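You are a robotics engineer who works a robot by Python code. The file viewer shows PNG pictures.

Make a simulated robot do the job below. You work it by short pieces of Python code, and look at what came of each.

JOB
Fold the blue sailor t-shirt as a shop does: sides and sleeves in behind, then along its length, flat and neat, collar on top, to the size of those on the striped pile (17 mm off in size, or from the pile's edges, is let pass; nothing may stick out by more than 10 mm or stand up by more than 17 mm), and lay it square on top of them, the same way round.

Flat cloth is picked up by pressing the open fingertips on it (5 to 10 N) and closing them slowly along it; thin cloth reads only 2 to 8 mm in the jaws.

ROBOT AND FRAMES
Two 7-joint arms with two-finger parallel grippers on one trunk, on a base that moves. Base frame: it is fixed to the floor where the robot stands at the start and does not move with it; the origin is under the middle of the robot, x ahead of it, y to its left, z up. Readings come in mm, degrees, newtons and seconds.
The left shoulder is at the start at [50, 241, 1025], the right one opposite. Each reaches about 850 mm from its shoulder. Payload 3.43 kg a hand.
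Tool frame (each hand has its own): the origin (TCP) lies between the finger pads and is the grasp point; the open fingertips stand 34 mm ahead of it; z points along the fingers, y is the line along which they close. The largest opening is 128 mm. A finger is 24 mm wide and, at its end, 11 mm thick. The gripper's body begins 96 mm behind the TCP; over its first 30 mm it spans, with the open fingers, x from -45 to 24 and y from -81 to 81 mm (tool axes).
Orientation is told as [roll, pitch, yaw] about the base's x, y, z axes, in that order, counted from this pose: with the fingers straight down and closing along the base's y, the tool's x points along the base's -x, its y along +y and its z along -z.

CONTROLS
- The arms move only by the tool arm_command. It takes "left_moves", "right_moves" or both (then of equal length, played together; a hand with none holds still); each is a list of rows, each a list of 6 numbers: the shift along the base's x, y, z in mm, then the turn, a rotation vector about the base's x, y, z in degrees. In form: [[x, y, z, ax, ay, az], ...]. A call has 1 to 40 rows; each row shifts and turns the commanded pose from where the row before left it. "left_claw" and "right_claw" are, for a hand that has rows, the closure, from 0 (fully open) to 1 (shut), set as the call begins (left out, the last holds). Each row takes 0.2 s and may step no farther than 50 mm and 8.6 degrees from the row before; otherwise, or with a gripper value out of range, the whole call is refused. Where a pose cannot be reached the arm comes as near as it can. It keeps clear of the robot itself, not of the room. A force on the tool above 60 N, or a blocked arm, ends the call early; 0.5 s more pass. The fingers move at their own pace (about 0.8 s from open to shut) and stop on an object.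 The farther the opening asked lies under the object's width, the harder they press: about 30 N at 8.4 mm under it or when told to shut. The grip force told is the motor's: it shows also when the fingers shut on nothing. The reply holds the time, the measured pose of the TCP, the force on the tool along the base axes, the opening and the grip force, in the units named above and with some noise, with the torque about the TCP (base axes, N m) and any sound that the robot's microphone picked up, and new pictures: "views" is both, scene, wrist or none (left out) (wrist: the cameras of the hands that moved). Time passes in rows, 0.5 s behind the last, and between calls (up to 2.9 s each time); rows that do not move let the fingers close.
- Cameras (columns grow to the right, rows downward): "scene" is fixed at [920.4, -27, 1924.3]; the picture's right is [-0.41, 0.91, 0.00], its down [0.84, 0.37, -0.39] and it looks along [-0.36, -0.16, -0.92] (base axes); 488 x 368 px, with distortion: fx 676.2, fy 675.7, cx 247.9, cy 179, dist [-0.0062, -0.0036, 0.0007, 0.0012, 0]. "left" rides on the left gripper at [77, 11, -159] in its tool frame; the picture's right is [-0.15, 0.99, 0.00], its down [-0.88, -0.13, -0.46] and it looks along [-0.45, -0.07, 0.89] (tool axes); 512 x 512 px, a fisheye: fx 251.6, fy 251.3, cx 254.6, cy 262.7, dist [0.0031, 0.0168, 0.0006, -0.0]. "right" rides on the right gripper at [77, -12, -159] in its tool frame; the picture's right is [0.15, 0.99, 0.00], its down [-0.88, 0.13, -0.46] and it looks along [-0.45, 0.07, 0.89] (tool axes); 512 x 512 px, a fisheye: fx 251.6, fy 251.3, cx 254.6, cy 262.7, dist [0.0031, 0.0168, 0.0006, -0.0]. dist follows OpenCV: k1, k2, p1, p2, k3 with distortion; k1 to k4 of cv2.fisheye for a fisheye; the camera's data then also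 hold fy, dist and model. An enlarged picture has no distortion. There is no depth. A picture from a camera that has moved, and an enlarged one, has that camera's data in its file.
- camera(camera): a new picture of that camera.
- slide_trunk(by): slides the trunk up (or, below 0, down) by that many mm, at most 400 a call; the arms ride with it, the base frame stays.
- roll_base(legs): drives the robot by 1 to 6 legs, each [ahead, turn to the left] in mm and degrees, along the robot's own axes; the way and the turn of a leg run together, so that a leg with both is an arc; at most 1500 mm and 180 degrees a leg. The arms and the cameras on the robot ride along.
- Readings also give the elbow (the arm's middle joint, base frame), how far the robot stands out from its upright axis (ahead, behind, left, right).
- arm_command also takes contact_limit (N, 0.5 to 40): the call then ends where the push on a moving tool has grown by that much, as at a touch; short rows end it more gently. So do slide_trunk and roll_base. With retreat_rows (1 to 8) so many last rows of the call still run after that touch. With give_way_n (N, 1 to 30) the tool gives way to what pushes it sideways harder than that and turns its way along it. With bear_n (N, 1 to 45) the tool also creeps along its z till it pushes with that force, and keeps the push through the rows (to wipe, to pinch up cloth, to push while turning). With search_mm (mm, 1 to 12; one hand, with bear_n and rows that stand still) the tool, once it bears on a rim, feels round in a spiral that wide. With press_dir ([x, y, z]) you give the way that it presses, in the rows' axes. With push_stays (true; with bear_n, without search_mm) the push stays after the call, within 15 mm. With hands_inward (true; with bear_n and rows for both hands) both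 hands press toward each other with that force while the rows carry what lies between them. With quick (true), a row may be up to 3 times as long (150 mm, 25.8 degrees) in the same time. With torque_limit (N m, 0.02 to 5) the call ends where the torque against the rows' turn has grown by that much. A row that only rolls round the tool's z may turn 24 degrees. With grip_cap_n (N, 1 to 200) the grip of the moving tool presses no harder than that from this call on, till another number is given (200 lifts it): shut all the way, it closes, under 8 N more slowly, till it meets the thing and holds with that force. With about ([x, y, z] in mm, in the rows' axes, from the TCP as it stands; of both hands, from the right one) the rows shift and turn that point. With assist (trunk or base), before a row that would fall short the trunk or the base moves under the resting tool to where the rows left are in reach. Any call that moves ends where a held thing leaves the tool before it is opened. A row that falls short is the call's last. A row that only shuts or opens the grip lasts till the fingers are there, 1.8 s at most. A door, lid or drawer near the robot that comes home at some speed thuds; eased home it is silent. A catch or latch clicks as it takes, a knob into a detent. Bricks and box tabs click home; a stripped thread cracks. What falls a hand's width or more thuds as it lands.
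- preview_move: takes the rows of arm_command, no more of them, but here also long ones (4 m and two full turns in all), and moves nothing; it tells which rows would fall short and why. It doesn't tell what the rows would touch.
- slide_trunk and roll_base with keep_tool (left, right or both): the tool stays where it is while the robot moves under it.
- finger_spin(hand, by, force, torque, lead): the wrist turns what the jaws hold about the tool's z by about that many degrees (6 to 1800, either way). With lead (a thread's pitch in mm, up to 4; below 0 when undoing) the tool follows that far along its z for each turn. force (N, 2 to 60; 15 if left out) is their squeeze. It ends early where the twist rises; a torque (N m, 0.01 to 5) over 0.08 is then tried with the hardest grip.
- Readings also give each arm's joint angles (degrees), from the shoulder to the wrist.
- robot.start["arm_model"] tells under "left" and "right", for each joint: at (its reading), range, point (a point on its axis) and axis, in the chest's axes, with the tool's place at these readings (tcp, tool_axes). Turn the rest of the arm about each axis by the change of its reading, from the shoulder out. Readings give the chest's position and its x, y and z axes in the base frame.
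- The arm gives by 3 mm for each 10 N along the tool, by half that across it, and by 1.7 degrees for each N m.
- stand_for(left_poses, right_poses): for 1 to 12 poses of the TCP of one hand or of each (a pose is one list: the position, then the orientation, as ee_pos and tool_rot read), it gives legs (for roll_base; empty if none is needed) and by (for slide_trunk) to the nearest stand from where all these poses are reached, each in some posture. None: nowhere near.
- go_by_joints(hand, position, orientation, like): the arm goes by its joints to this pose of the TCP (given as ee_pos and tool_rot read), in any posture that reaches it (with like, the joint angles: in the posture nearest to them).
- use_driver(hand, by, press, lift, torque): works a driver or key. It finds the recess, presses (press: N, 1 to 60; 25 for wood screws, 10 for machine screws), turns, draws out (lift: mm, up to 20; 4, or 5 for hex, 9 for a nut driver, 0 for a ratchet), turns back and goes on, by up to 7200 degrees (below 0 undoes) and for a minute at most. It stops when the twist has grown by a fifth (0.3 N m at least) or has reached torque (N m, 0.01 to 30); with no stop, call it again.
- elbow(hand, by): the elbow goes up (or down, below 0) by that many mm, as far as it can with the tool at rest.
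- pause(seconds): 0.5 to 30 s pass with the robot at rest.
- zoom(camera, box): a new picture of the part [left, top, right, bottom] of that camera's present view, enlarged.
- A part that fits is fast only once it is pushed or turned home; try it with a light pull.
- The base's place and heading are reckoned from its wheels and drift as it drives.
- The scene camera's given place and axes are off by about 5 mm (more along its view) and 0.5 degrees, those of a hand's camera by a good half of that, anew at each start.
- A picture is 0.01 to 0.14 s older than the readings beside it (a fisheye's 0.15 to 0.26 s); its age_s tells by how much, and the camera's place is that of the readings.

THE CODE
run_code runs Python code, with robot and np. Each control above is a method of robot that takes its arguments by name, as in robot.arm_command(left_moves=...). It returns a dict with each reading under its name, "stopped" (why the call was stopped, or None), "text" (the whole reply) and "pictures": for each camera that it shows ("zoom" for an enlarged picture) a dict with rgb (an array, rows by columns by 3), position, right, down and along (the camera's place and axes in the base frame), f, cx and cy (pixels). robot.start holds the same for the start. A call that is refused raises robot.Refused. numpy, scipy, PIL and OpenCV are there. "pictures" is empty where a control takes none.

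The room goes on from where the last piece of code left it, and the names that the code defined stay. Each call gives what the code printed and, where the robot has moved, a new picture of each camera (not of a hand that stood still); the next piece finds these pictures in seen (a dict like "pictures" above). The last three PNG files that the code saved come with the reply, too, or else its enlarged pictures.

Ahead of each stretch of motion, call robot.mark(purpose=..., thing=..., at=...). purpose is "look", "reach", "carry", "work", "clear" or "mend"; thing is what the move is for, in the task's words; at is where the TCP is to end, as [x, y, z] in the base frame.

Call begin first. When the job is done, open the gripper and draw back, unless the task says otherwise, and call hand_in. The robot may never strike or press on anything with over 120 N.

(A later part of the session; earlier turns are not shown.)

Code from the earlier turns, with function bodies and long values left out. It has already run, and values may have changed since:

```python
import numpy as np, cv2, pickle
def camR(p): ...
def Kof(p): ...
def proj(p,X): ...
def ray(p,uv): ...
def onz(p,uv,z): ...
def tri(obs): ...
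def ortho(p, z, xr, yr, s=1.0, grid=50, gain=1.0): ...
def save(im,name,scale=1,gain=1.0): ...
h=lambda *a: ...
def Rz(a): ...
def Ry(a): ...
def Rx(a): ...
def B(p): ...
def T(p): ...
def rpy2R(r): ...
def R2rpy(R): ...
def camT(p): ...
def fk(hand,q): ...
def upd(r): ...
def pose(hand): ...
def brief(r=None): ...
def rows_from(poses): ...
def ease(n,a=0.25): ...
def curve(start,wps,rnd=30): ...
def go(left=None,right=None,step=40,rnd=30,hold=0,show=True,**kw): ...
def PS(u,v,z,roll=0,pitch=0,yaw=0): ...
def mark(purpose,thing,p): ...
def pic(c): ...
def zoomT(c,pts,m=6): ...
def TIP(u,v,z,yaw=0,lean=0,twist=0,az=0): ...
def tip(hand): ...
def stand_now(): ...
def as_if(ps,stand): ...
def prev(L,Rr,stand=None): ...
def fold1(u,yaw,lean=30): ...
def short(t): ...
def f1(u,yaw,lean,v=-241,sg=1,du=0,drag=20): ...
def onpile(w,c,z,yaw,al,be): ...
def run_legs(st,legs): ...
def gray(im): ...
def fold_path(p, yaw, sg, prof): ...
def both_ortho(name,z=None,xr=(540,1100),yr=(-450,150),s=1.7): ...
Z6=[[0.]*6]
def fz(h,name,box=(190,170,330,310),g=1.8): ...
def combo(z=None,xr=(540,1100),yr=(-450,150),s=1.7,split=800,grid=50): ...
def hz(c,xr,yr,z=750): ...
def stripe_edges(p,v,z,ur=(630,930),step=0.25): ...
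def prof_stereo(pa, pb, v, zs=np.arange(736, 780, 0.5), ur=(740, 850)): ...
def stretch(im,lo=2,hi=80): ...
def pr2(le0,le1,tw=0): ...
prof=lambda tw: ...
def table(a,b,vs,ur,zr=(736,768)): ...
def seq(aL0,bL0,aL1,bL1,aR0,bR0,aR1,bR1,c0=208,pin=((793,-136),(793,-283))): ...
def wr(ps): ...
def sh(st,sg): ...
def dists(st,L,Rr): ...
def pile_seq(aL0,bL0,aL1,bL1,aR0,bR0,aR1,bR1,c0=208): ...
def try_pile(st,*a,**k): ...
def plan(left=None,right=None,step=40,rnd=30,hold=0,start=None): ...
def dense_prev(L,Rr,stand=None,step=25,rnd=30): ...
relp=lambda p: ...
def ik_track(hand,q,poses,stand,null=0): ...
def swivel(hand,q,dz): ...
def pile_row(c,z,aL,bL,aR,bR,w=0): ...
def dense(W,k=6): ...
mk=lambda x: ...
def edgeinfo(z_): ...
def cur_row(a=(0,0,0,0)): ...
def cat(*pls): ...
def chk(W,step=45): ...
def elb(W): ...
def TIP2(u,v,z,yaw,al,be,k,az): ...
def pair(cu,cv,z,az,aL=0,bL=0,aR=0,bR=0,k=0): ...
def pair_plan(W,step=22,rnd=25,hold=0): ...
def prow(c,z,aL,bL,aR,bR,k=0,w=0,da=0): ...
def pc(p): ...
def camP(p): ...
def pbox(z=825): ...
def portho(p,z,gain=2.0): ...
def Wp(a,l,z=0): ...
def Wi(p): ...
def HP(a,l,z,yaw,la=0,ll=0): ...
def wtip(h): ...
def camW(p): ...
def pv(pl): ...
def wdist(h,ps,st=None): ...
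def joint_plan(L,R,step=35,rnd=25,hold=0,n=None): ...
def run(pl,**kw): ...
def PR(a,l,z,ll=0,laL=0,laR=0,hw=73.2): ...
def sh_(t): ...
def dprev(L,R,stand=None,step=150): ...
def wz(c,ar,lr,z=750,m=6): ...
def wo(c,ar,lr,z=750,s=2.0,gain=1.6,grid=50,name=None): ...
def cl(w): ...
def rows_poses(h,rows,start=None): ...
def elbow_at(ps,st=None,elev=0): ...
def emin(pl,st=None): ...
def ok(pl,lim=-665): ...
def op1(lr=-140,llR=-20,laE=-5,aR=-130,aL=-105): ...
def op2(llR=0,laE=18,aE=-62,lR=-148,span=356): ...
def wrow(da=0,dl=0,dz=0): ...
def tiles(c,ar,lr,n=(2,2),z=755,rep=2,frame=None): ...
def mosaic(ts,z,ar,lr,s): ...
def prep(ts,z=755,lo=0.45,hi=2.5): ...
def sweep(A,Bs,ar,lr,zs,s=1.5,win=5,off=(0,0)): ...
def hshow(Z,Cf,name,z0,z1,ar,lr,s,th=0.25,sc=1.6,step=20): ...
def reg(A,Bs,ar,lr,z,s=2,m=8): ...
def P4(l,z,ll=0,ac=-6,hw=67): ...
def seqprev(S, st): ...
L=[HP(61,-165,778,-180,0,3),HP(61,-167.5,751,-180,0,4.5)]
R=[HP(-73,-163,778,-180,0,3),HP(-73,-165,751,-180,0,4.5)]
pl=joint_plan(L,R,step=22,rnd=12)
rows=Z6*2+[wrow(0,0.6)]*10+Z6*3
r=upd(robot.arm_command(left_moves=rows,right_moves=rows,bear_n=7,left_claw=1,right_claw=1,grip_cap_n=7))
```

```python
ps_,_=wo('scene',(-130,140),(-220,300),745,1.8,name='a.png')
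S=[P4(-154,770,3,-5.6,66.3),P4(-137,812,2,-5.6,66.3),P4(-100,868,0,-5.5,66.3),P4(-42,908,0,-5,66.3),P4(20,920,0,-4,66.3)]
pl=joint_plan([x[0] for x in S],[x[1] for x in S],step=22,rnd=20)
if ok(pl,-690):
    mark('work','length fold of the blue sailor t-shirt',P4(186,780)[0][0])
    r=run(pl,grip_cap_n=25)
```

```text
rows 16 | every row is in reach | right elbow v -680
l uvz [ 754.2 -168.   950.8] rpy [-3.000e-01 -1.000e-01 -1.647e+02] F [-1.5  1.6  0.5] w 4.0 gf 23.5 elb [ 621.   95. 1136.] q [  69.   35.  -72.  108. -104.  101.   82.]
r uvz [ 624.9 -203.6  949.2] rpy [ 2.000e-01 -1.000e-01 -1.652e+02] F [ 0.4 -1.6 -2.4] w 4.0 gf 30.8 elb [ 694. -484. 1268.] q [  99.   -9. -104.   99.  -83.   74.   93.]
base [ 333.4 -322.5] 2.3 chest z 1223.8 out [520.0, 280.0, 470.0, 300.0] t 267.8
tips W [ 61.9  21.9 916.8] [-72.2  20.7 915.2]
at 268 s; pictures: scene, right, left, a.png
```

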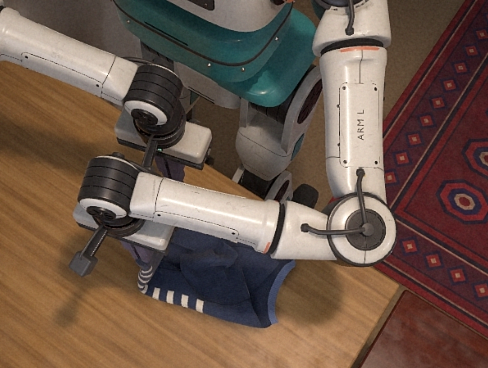

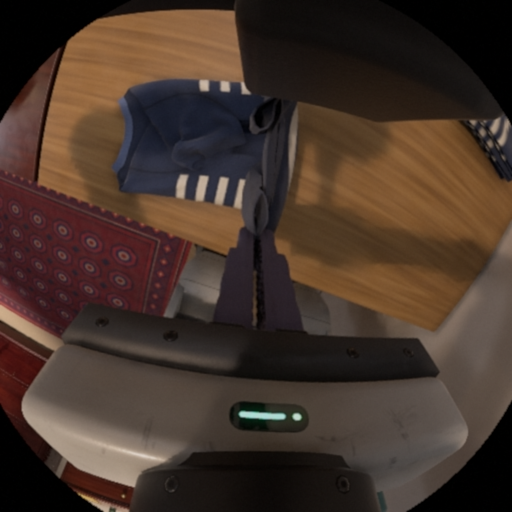

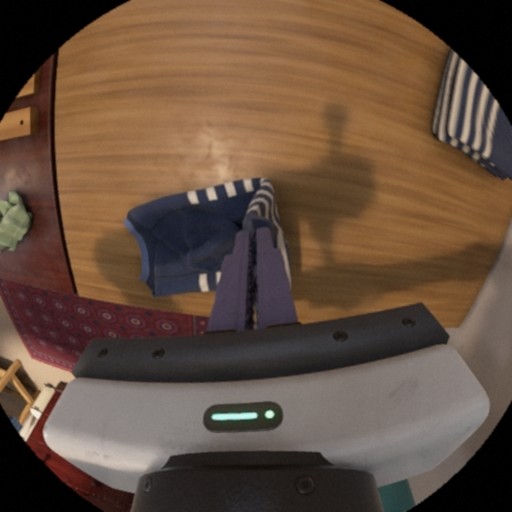

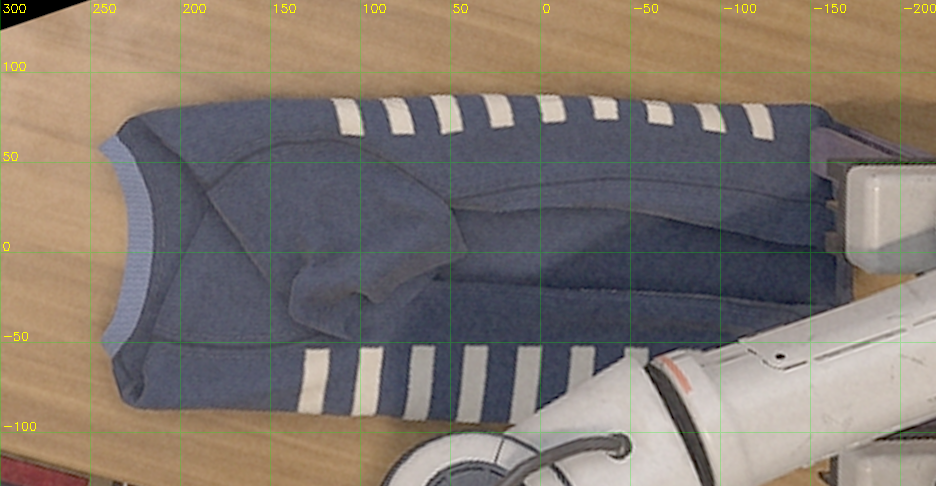

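```python
r=upd(robot.roll_base(legs=[[-27,32]],keep_tool='both')); brief(r); print([l for l in r['text'].split('\n') if 'leant' in l or 'stop' in l or 'short' in l])
print(wtip('left').round(1),wtip('right').round(1))
pr_,_=wo('right',(-120,120),(-20,280),745,3,name='c.png',gain=2.0)
ps_,_=wo('scene',(-130,140),(-100,300),745,2.2,name='a.png')
```

```text
l uvz [ 756.3 -172.4  950.4] rpy [-1.000e-01  1.000e-01 -1.653e+02] F [-1.3  0.7 -0.1] w 4.0 gf 24.0 elb [ 509.   -3. 1162.] q [  78.  -11.  -79.   63. -107.   96.   53.]
r uvz [ 627.3 -207.   949.4] rpy [ 1.000e-01 -1.000e-01 -1.657e+02] F [ 1.3 -0.1 -2.1] w 4.0 gf 30.2 elb [ 784. -443. 1287.] q [ 104.   25. -112.  122.  -87.   70.  113.]
base [ 312.4 -327.2] 33.4 chest z 1222.3 out [550.0, 280.0, 300.0, 420.0] t 273.3
['stops so far: 4']
[ 62.9  16.9 916.4] [-70.8  16.8 915.4]
at 274 s; pictures: scene, right, left, c.png, a.png
```

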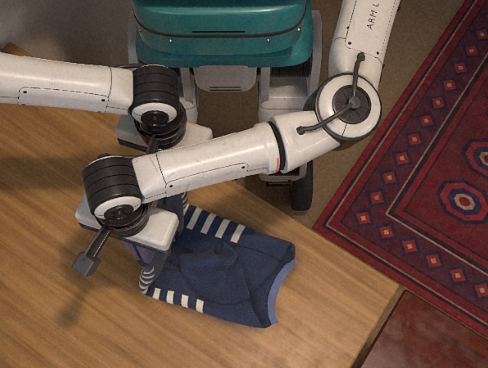

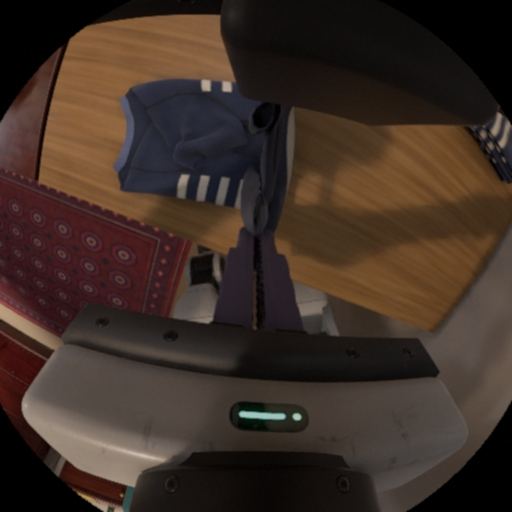

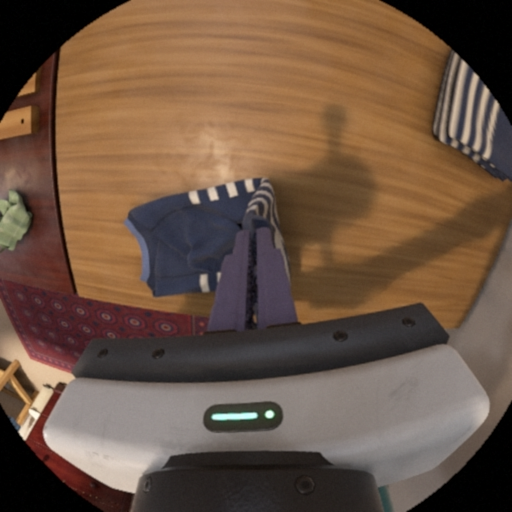

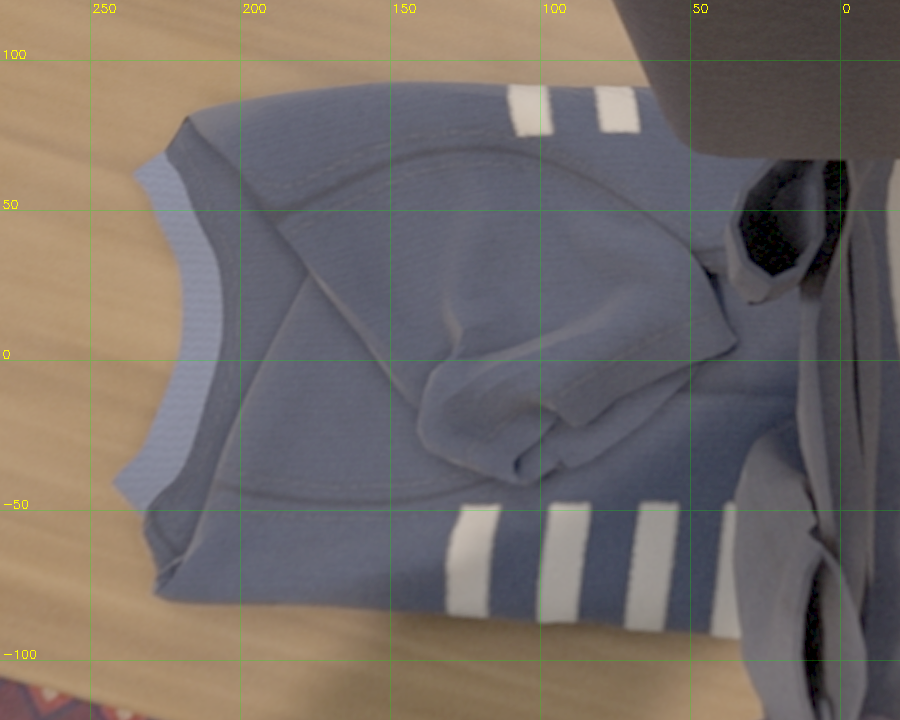

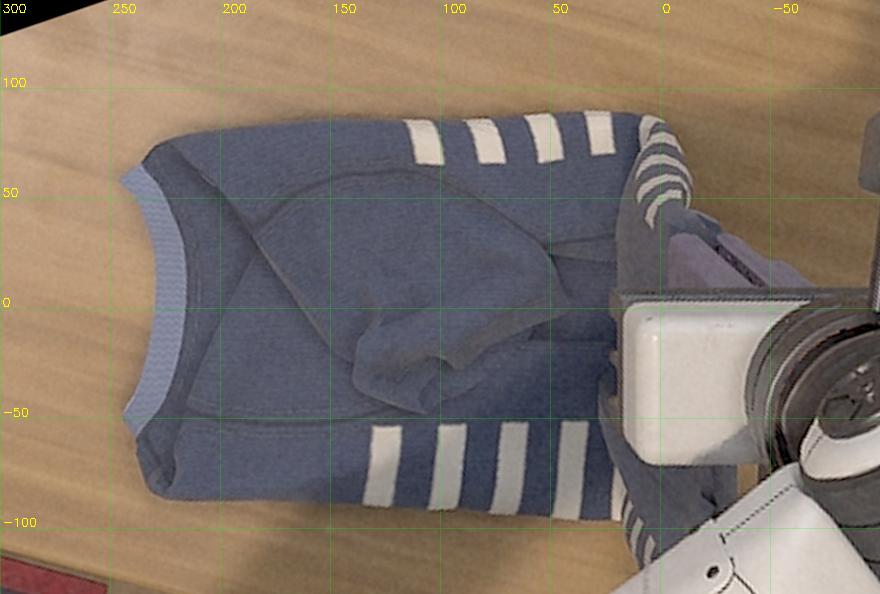

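```python
S=[P4(80,909,-2,-1,66.8),P4(135,872,-5,1,66.8),P4(168,822,-9,3,66.8),P4(181,780,-13,3,66.8)]
pl=joint_plan([x[0] for x in S],[x[1] for x in S],step=18,rnd=20)
if ok(pl):
    r=run(pl)
    pr_,_=wo('right',(-120,120),(-20,280),755,3,name='c.png',gain=2.0)
    pl_,_=wo('left',(-120,120),(-20,280),755,3,name='b.png',gain=2.0)
    ps_,_=wo('scene',(-130,140),(-30,300),755,2.6,name='a.png')
```

```text
rows 16 | every row is in reach | right elbow v -451
l uvz [718.4  -3.7 812.9] rpy [  12.9    0.2 -165.1] F [-0.3  2.   1.8] w 4.0 gf 24.1 elb [ 417.  110. 1106.] q [ 67.  16. -85.  65. -98.  73.  28.]
r uvz [589.4 -38.9 813.2] rpy [  13.     0.2 -165.1] F [ 0.4  0.1 -0.7] w 3.8 gf 29.8 elb [ 660. -267. 1120.] q [  70.  -16. -100.   58. -103.   89.   96.]
base [ 312.4 -327.2] 33.4 chest z 1222.0 out [620.0, 280.0, 370.0, 300.0] t 281.9
tips W [ 70.  182.  779.8] [-63.8 181.4 780.1]
at 282 s; pictures: scene, right, left, c.png, b.png, a.png
```

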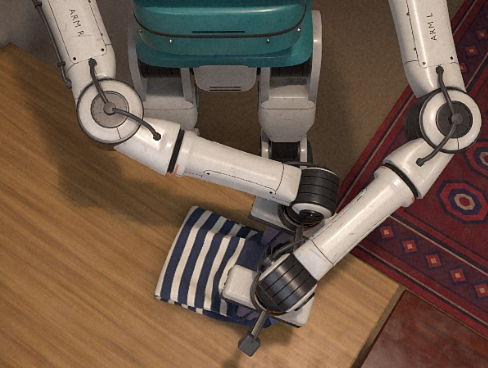

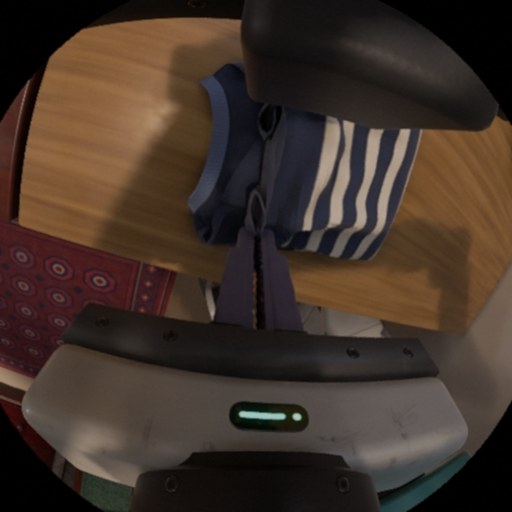

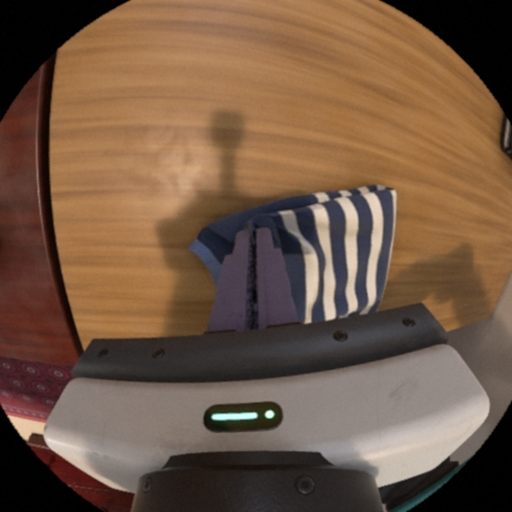

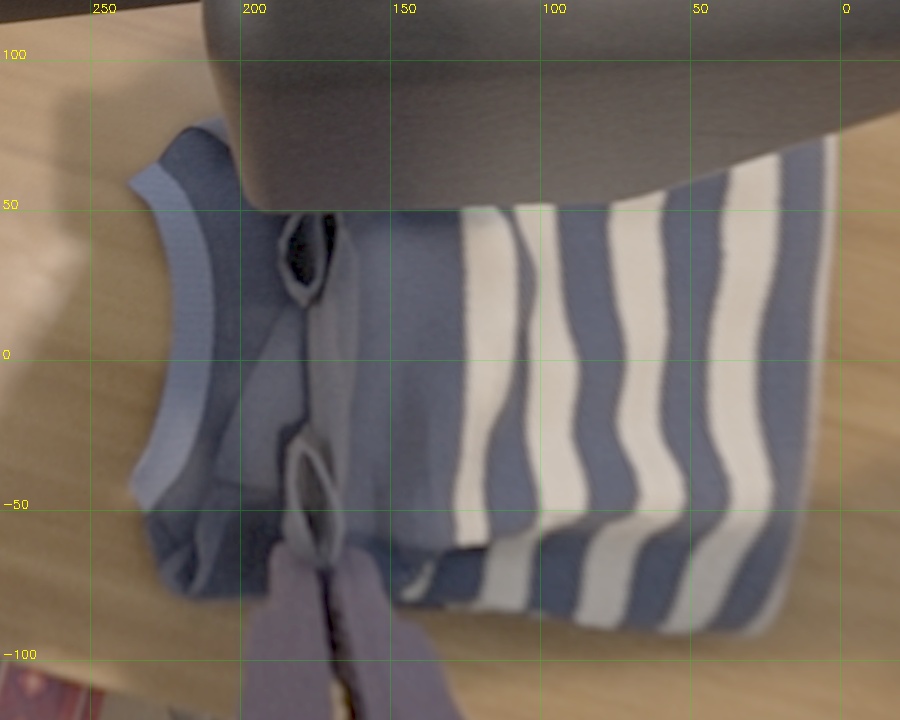

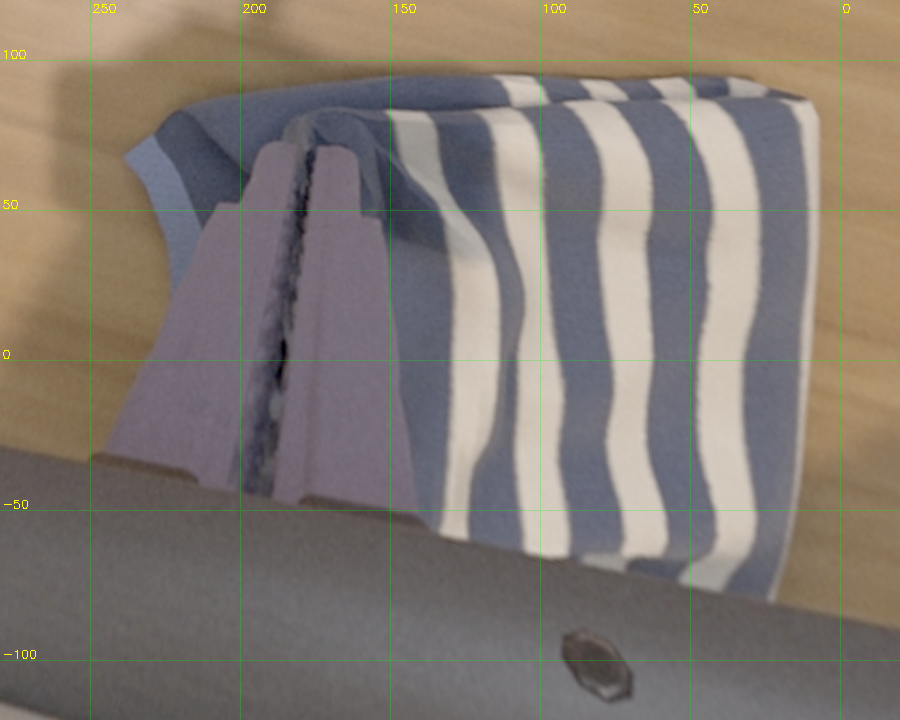

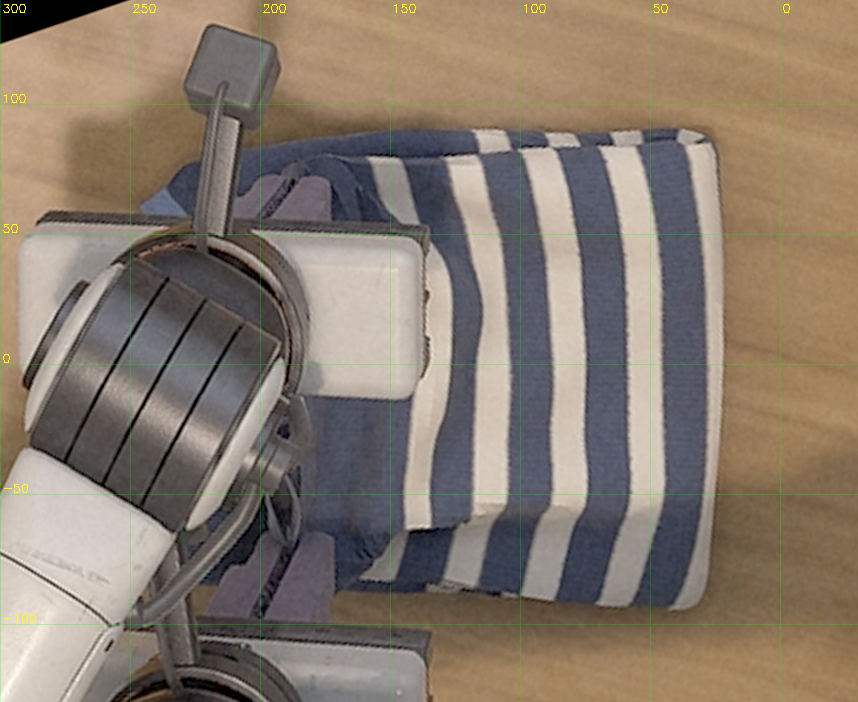

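```python
mark('reach','shoulder corners of the folded blue sailor t-shirt',P4(213,748,-7,5,67)[0][0])
for w_,l_,z_,ll_ in((18,190,774,-12),(36,202,772,-10),(54,213,772,-8)):
    s=P4(l_,z_,ll_,5,67)
    pl=joint_plan([s[0]],[s[1]],step=20)
    if 'every row' not in pv(pl): print(pv(pl)); break
    r=upd(robot.arm_command(**pl,left_claw=cl(w_),right_claw=cl(w_)))
brief(r); print(wtip('left').round(1),wtip('right').round(1))
pr_,_=wo('right',(-120,120),(-20,280),752,3,name='c.png',gain=2.0)
pl_,_=wo('left',(-120,120),(-20,280),752,3,name='b.png',gain=2.0)
ps_,_=wo('scene',(-130,140),(-30,300),755,2.6,name='a.png')
```

```text
right hand would fall short: row 1 (row 1: the arm would meet the robot's body; short by 12.0 mm and 2.0 degrees; the last pose is in reach with the trunk moved by -250.0 mm; with assist the robot looks for a place from which the rows are in reach)
l uvz [718.3   2.7 807.7] rpy [  12.1    0.  -165. ] F [-0.4  0.7  0.8] w 18.0 gf 0.1 elb [ 420.  110. 1110.] q [ 68.  16. -88.  63. -96.  71.  28.]
r uvz [588.8 -31.7 808. ] rpy [ 1.210e+01 -1.000e-01 -1.651e+02] F [ 0.8  0.3 -0.2] w 17.8 gf 0.0 elb [ 654. -263. 1117.] q [  70.  -17. -100.   56. -103.   88.   94.]
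base [ 312.4 -327.2] 33.4 chest z 1222.1 out [630.0, 280.0, 370.0, 300.0] t 282.6
[ 71.5 188.8 774.5] [-62.6 189.  774.8]
at 283 s; pictures: scene, right, left, c.png, b.png, a.png
```

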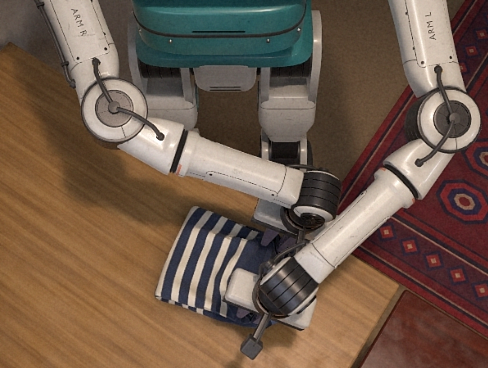

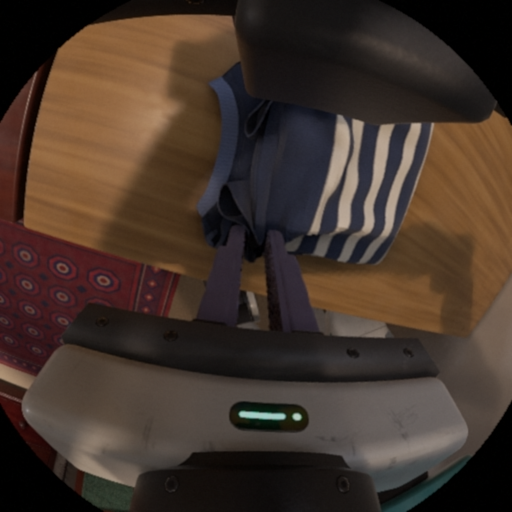

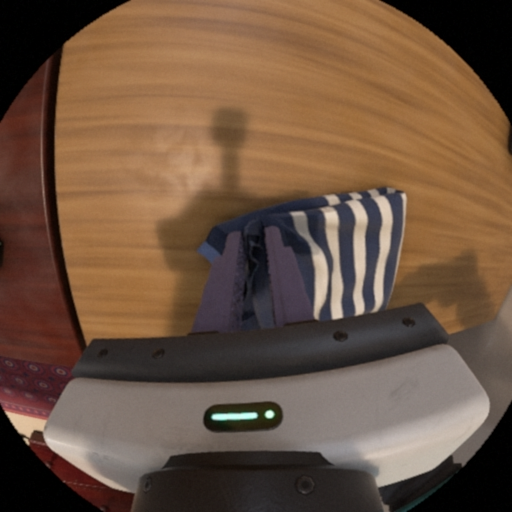

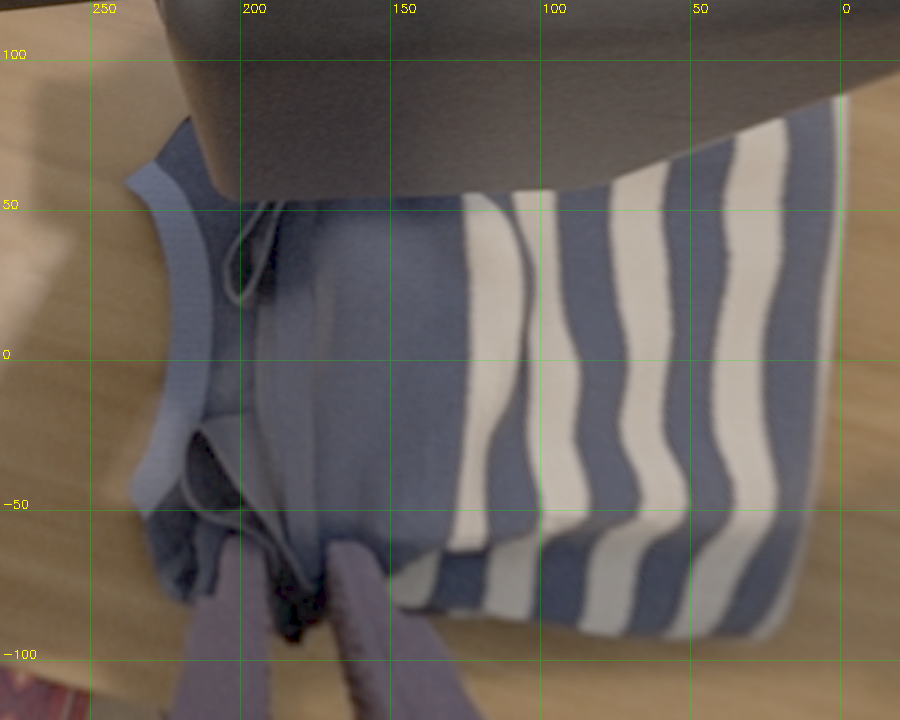

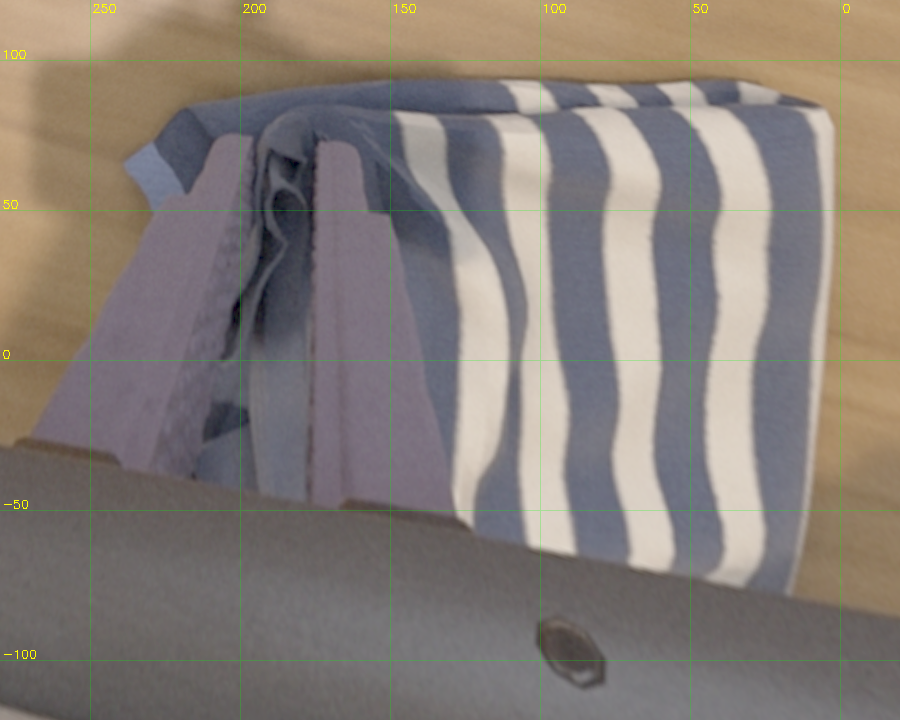

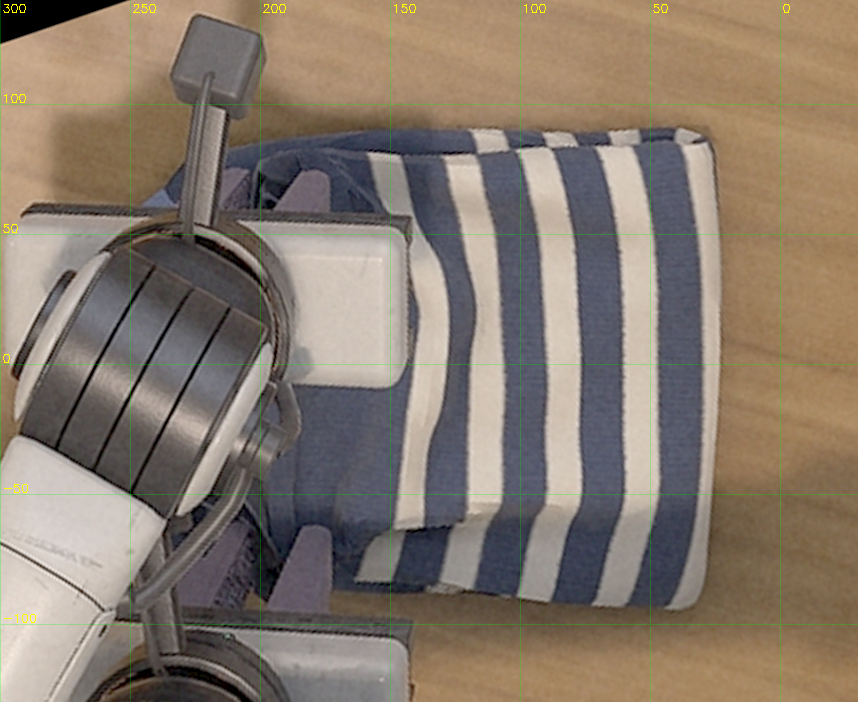

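```python
r=upd(robot.roll_base(legs=[[-9,6]],keep_tool='both')); brief(r); print([l for l in r['text'].split('\n') if 'leant' in l or 'short' in l])
c0=(wtip('left')+wtip('right'))/2; print(c0)
dl=c0[1]-189; da=c0[0]-4.5
for w_,l_,z_,ll_ in((36,202,772,-10),(54,213,772,-8)):
    s=P4(l_+dl,z_,ll_,5+da,67)
    pl=joint_plan([s[0]],[s[1]],step=20)
    if 'every row' not in pv(pl): print(pv(pl)); break
    r=upd(robot.arm_command(**pl,left_claw=cl(w_),right_claw=cl(w_)))
brief(r); print(wtip('left').round(1),wtip('right').round(1))
pr_,_=wo('right',(-120,120),(-20,280),752,3,name='c.png',gain=2.0)
pl_,_=wo('left',(-120,120),(-20,280),752,3,name='b.png',gain=2.0)
ps_,_=wo('scene',(-130,140),(-30,300),755,2.6,name='a.png')
```

```text
l uvz [718.    2.5 807.8] rpy [  12.1    0.  -164.7] F [-0.6  0.7  0.8] w 18.0 gf 0.0 elb [ 419.  109. 1110.] q [ 68.  15. -88.  63. -96.  71.  28.]
r uvz [588.8 -32.3 807.9] rpy [  12.1    0.  -164.8] F [ 0.4  0.4 -1.2] w 17.8 gf 0.0 elb [ 655. -263. 1118.] q [  70.  -16. -100.   56. -103.   88.   94.]
base [ 312.7 -330.2] 33.8 chest z 1222.1 out [630.0, 280.0, 370.0, 300.0] t 283.9
['cut short: leg 1']
[  4.20882989 188.5240143  774.60536995]
right hand would fall short: row 1 (row 1: the arm would meet the robot's body; short by 5.0 mm and 1.0 degrees; the last pose is in reach with the trunk moved by -250.0 mm; with assist the robot looks for a place from which the rows are in reach)
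l uvz [718.    2.5 807.8] rpy [  12.1    0.  -164.7] F [-0.6  0.7  0.8] w 18.0 gf 0.0 elb [ 419.  109. 1110.] q [ 68.  15. -88.  63. -96.  71.  28.]
r uvz [588.8 -32.3 807.9] rpy [  12.1    0.  -164.8] F [ 0.4  0.4 -1.2] w 17.8 gf 0.0 elb [ 655. -263. 1118.] q [  70.  -16. -100.   56. -103.   88.   94.]
base [ 312.7 -330.2] 33.8 chest z 1222.1 out [630.0, 280.0, 370.0, 300.0] t 283.9
[ 71.1 188.6 774.6] [-62.7 188.4 774.7]
at 284 s; pictures: scene, c.png, b.png, a.png
```

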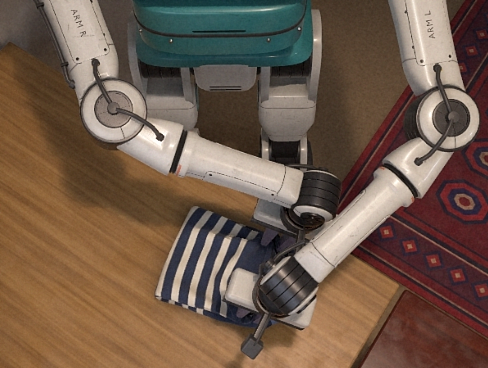

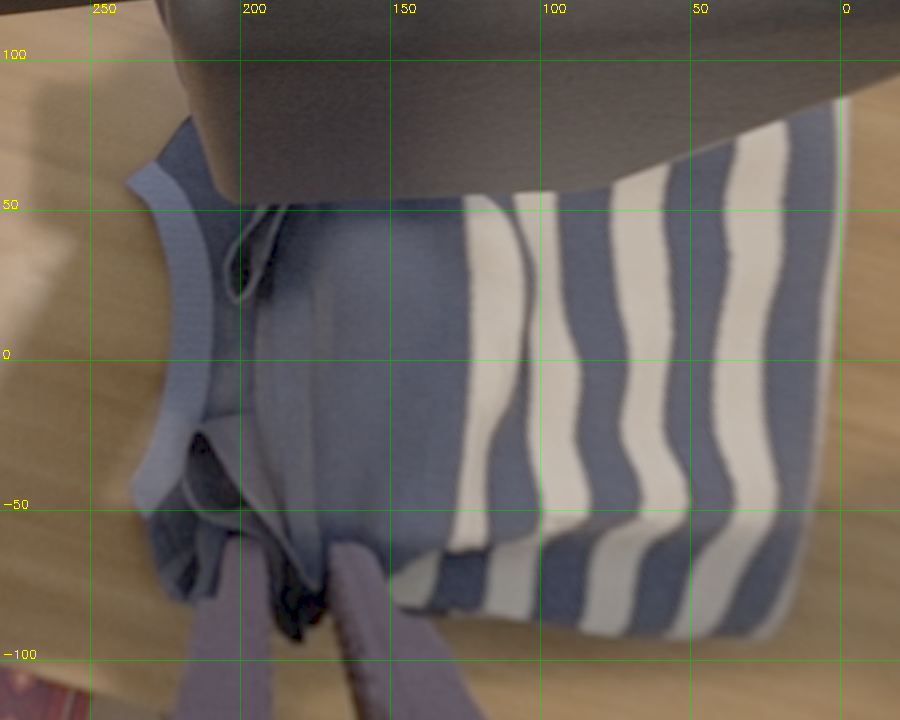

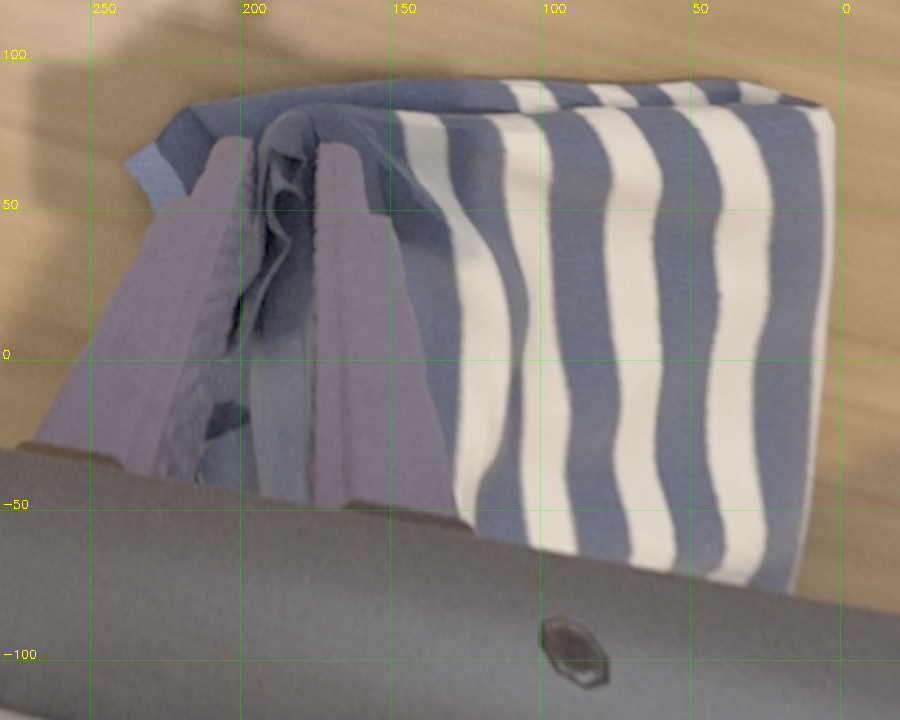

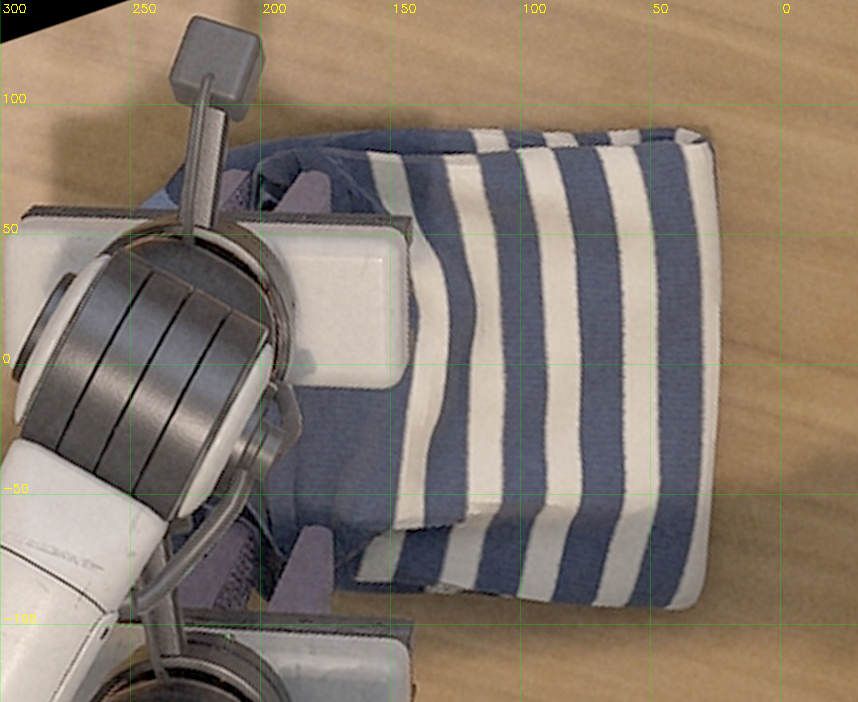

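```python
print(r['text'][-420:])
for l_,z_,ll_ in((202,773,-3),(213,773,0),(213,773,-3),(213,746,-3),(213,746,-5),(213,746,-7)):
    s=P4(l_,z_,ll_,4.5,67); pl=joint_plan([s[0]],[s[1]],step=20); print(l_,z_,ll_,pv(pl)[:130])
```

```text
17.8
right_grasp_force: 0.0
right_joint angles: [69.8, -16.1, -100.4, 56.4, -103.0, 87.7, 94.4]
right_elbow: [600.0, -372.0, 1118.0]
trunk travel left (down, up): [-393.0, 8.0]
robot x, y, heading: [251.3, -379.1, 23.9]
stands out: [630.0, 280.0, 370.0, 300.0]
chest position: [249.8, -378.3, 1222.1]
chest axes: [[0.9146, 0.4044, -0.0002], [-0.4044, 0.9146, 0.0001], [0.0003, 0.0, 1.0]]
stops so far: 4
cut short: leg 1
202 773 -3 every row is in reach
213 773 0 every row is in reach
213 773 -3 every row is in reach
213 746 -3 every row is in reach
213 746 -5 every row is in reach
213 746 -7 every row is in reach
at 284 s; pictures: scene
```

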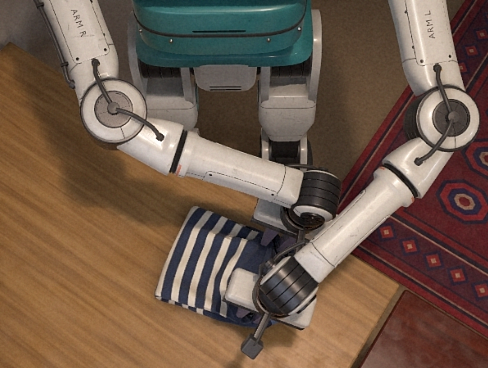

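```python
for w_,l_,z_,ll_ in((36,201,773,-7),(54,212,773,-4)):
    s=P4(l_,z_,ll_,4.5,67)
    pl=joint_plan([s[0]],[s[1]],step=28)
    if 'every row' not in pv(pl): print(pv(pl)); break
    r=upd(robot.arm_command(**pl,left_claw=cl(w_),right_claw=cl(w_)))
brief(r); print(wtip('left').round(1),wtip('right').round(1))
pr_,_=wo('right',(-120,120),(-20,280),752,3,name='c.png',gain=2.0)
pl_,_=wo('left',(-120,120),(-20,280),752,3,name='b.png',gain=2.0)
ps_,_=wo('scene',(-130,140),(-30,300),755,2.6,name='a.png')
```

```text
l uvz [713.8  20.5 806.7] rpy [   4.1   -0.2 -164.7] F [-0.5  0.5  0.8] w 54.0 gf 0.1 elb [ 427.  104. 1119.] q [  70.   14.  -92.   63. -101.   74.   32.]
r uvz [584.4 -14.3 806.8] rpy [   4.4   -0.3 -164.7] F [ 0.4  1.1 -2.7] w 53.8 gf 0.0 elb [ 668. -275. 1115.] q [  70.  -13.  -99.   61. -105.   81.   96.]
base [ 312.7 -330.2] 33.8 chest z 1222.1 out [630.0, 280.0, 360.0, 300.0] t 285.8
[ 71.6 211.8 772.8] [-62.5 211.5 772.9]
at 286 s; pictures: scene, right, left, c.png, b.png, a.png
```

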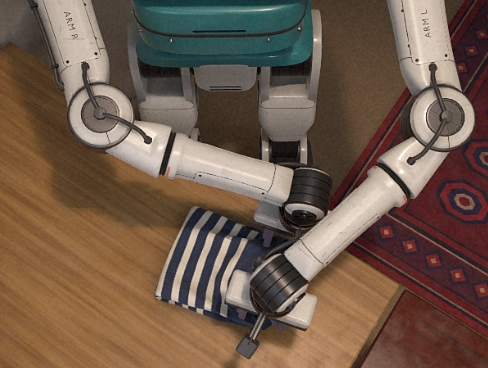

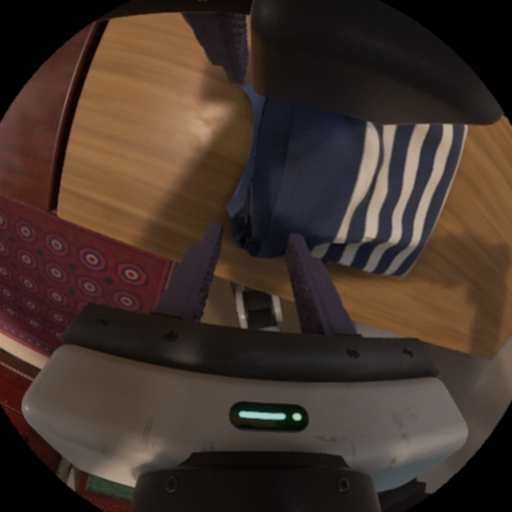

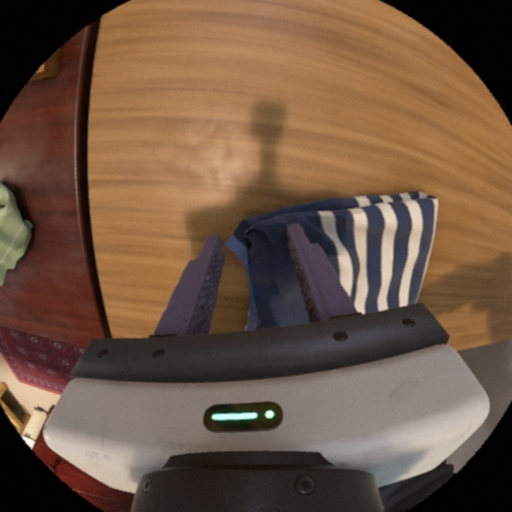

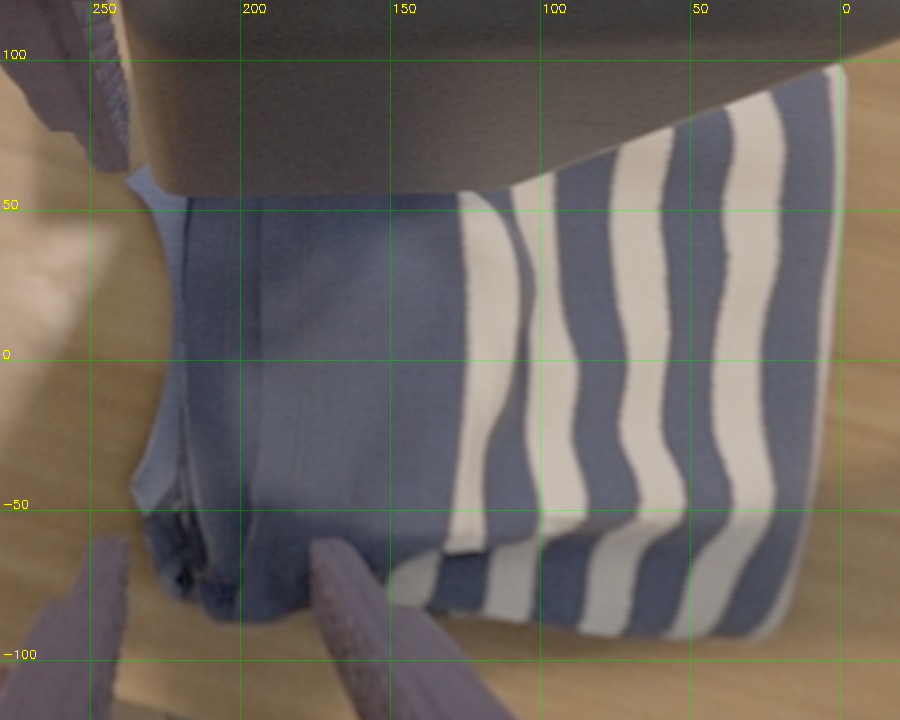

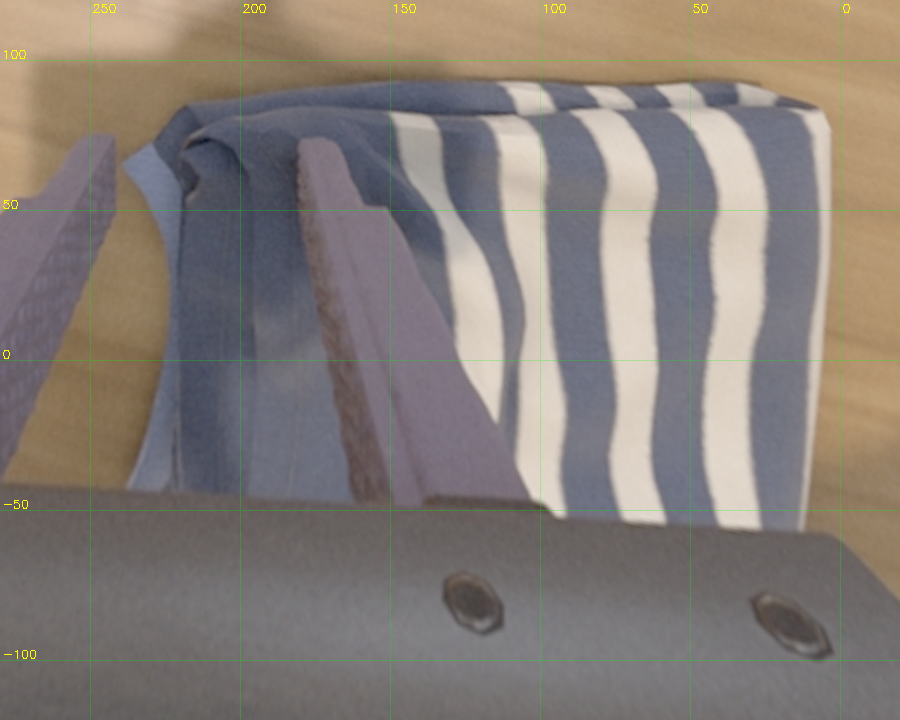

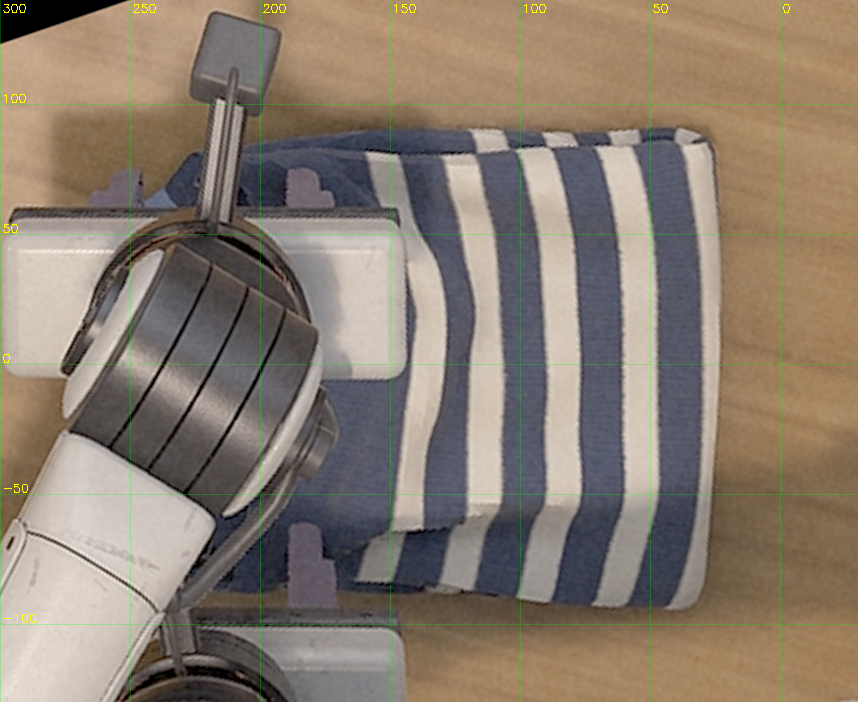

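```python
ar=(-110,110); lr=(-10,260)
TS=tiles('scene',ar,lr,(2,2),z=765); TL=tiles('left',ar,lr,(2,3),z=765); TR=tiles('right',ar,lr,(2,3),z=765)
for t in(TS,TL,TR): prep(t,765)
print('S-L',reg(TS,TL,(100,150),(30,150),740,m=12),reg(TS,TL,(-20,90),(-60,-15),740,m=12))
print('S-R',reg(TS,TR,(-125,-102),(30,120),740,m=12),reg(TS,TR,(-90,60),(-40,-10),740,m=12))
print('L-R',reg(TL,TR,(-20,60),(-30,-8),740,m=12),reg(TL,TR,(-10,50),(240,262),740,m=12))
zs=np.arange(734,800,1.0)
best=None
for dl_ in(-2,-1,0,1,2):
    Z,C=sweep(TL,TR,(-50,60),(10,220),zs,off=(0,dl_),win=4); print(dl_,C.mean().round(3))
    if best is None or C.mean()>best[0]: best=(C.mean(),dl_)
Z1,C1=sweep(TL,TR,ar,lr,zs,off=(0,best[1]),win=4); hshow(Z1,C1,'a.png',740,790,ar,lr,1.5,step=12,sc=2.4)
```

```text
S-L (np.float64(1.5), np.float64(-7.5), 0.6) (np.float64(0.5), np.float64(-7.0), 0.74)
S-R (np.float64(1.0), np.float64(-11.5), 0.64) (np.float64(1.0), np.float64(-8.5), 0.74)
L-R (np.float64(-0.5), np.float64(-5.5), 0.71) (np.float64(-1.0), np.float64(-8.0), 0.39)
-2 0.674
-1 0.623
0 0.55
1 0.486
2 0.415
at 286 s; pictures: a.png
```

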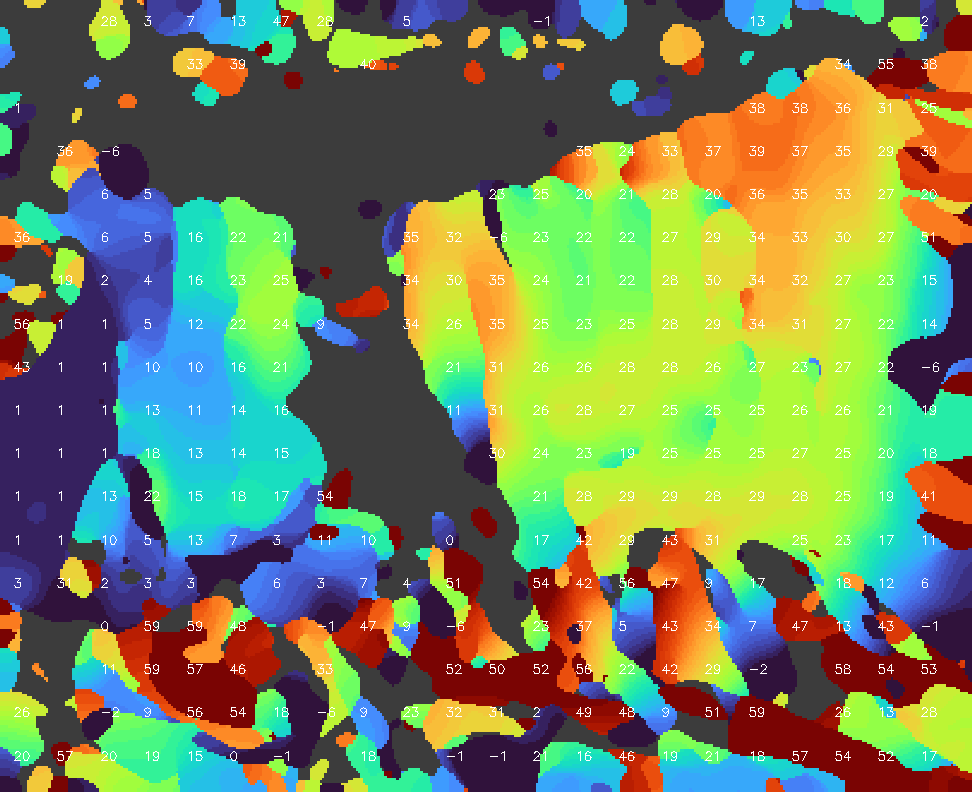

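```python
best=None
for dl_ in(-3,-4,-5,-6,-7):
    Z,C=sweep(TL,TR,(-50,60),(10,220),zs,off=(-0.6,dl_),win=4); print(dl_,C.mean().round(3))
    if best is None or C.mean()>best[0]: best=(C.mean(),dl_)
Z1,C1=sweep(TL,TR,ar,lr,zs,off=(-0.6,best[1]),win=4); hshow(Z1,C1,'a.png',740,790,ar,lr,1.5,step=12,sc=2.4,th=0.35)
Z2,C2=sweep(TR,TS,ar,lr,zs,off=(-1,10),win=4); hshow(Z2,C2,'b.png',740,790,ar,lr,1.5,step=12,sc=2.4,th=0.35)
Z3,C3=sweep(TL,TS,ar,lr,zs,off=(-1,7),win=4); hshow(Z3,C3,'c.png',740,790,ar,lr,1.5,step=12,sc=2.4,th=0.35)
```

```text
-3 0.632
-4 0.603
-5 0.577
-6 0.54
-7 0.492
at 286 s; pictures: a.png, b.png, c.png
```

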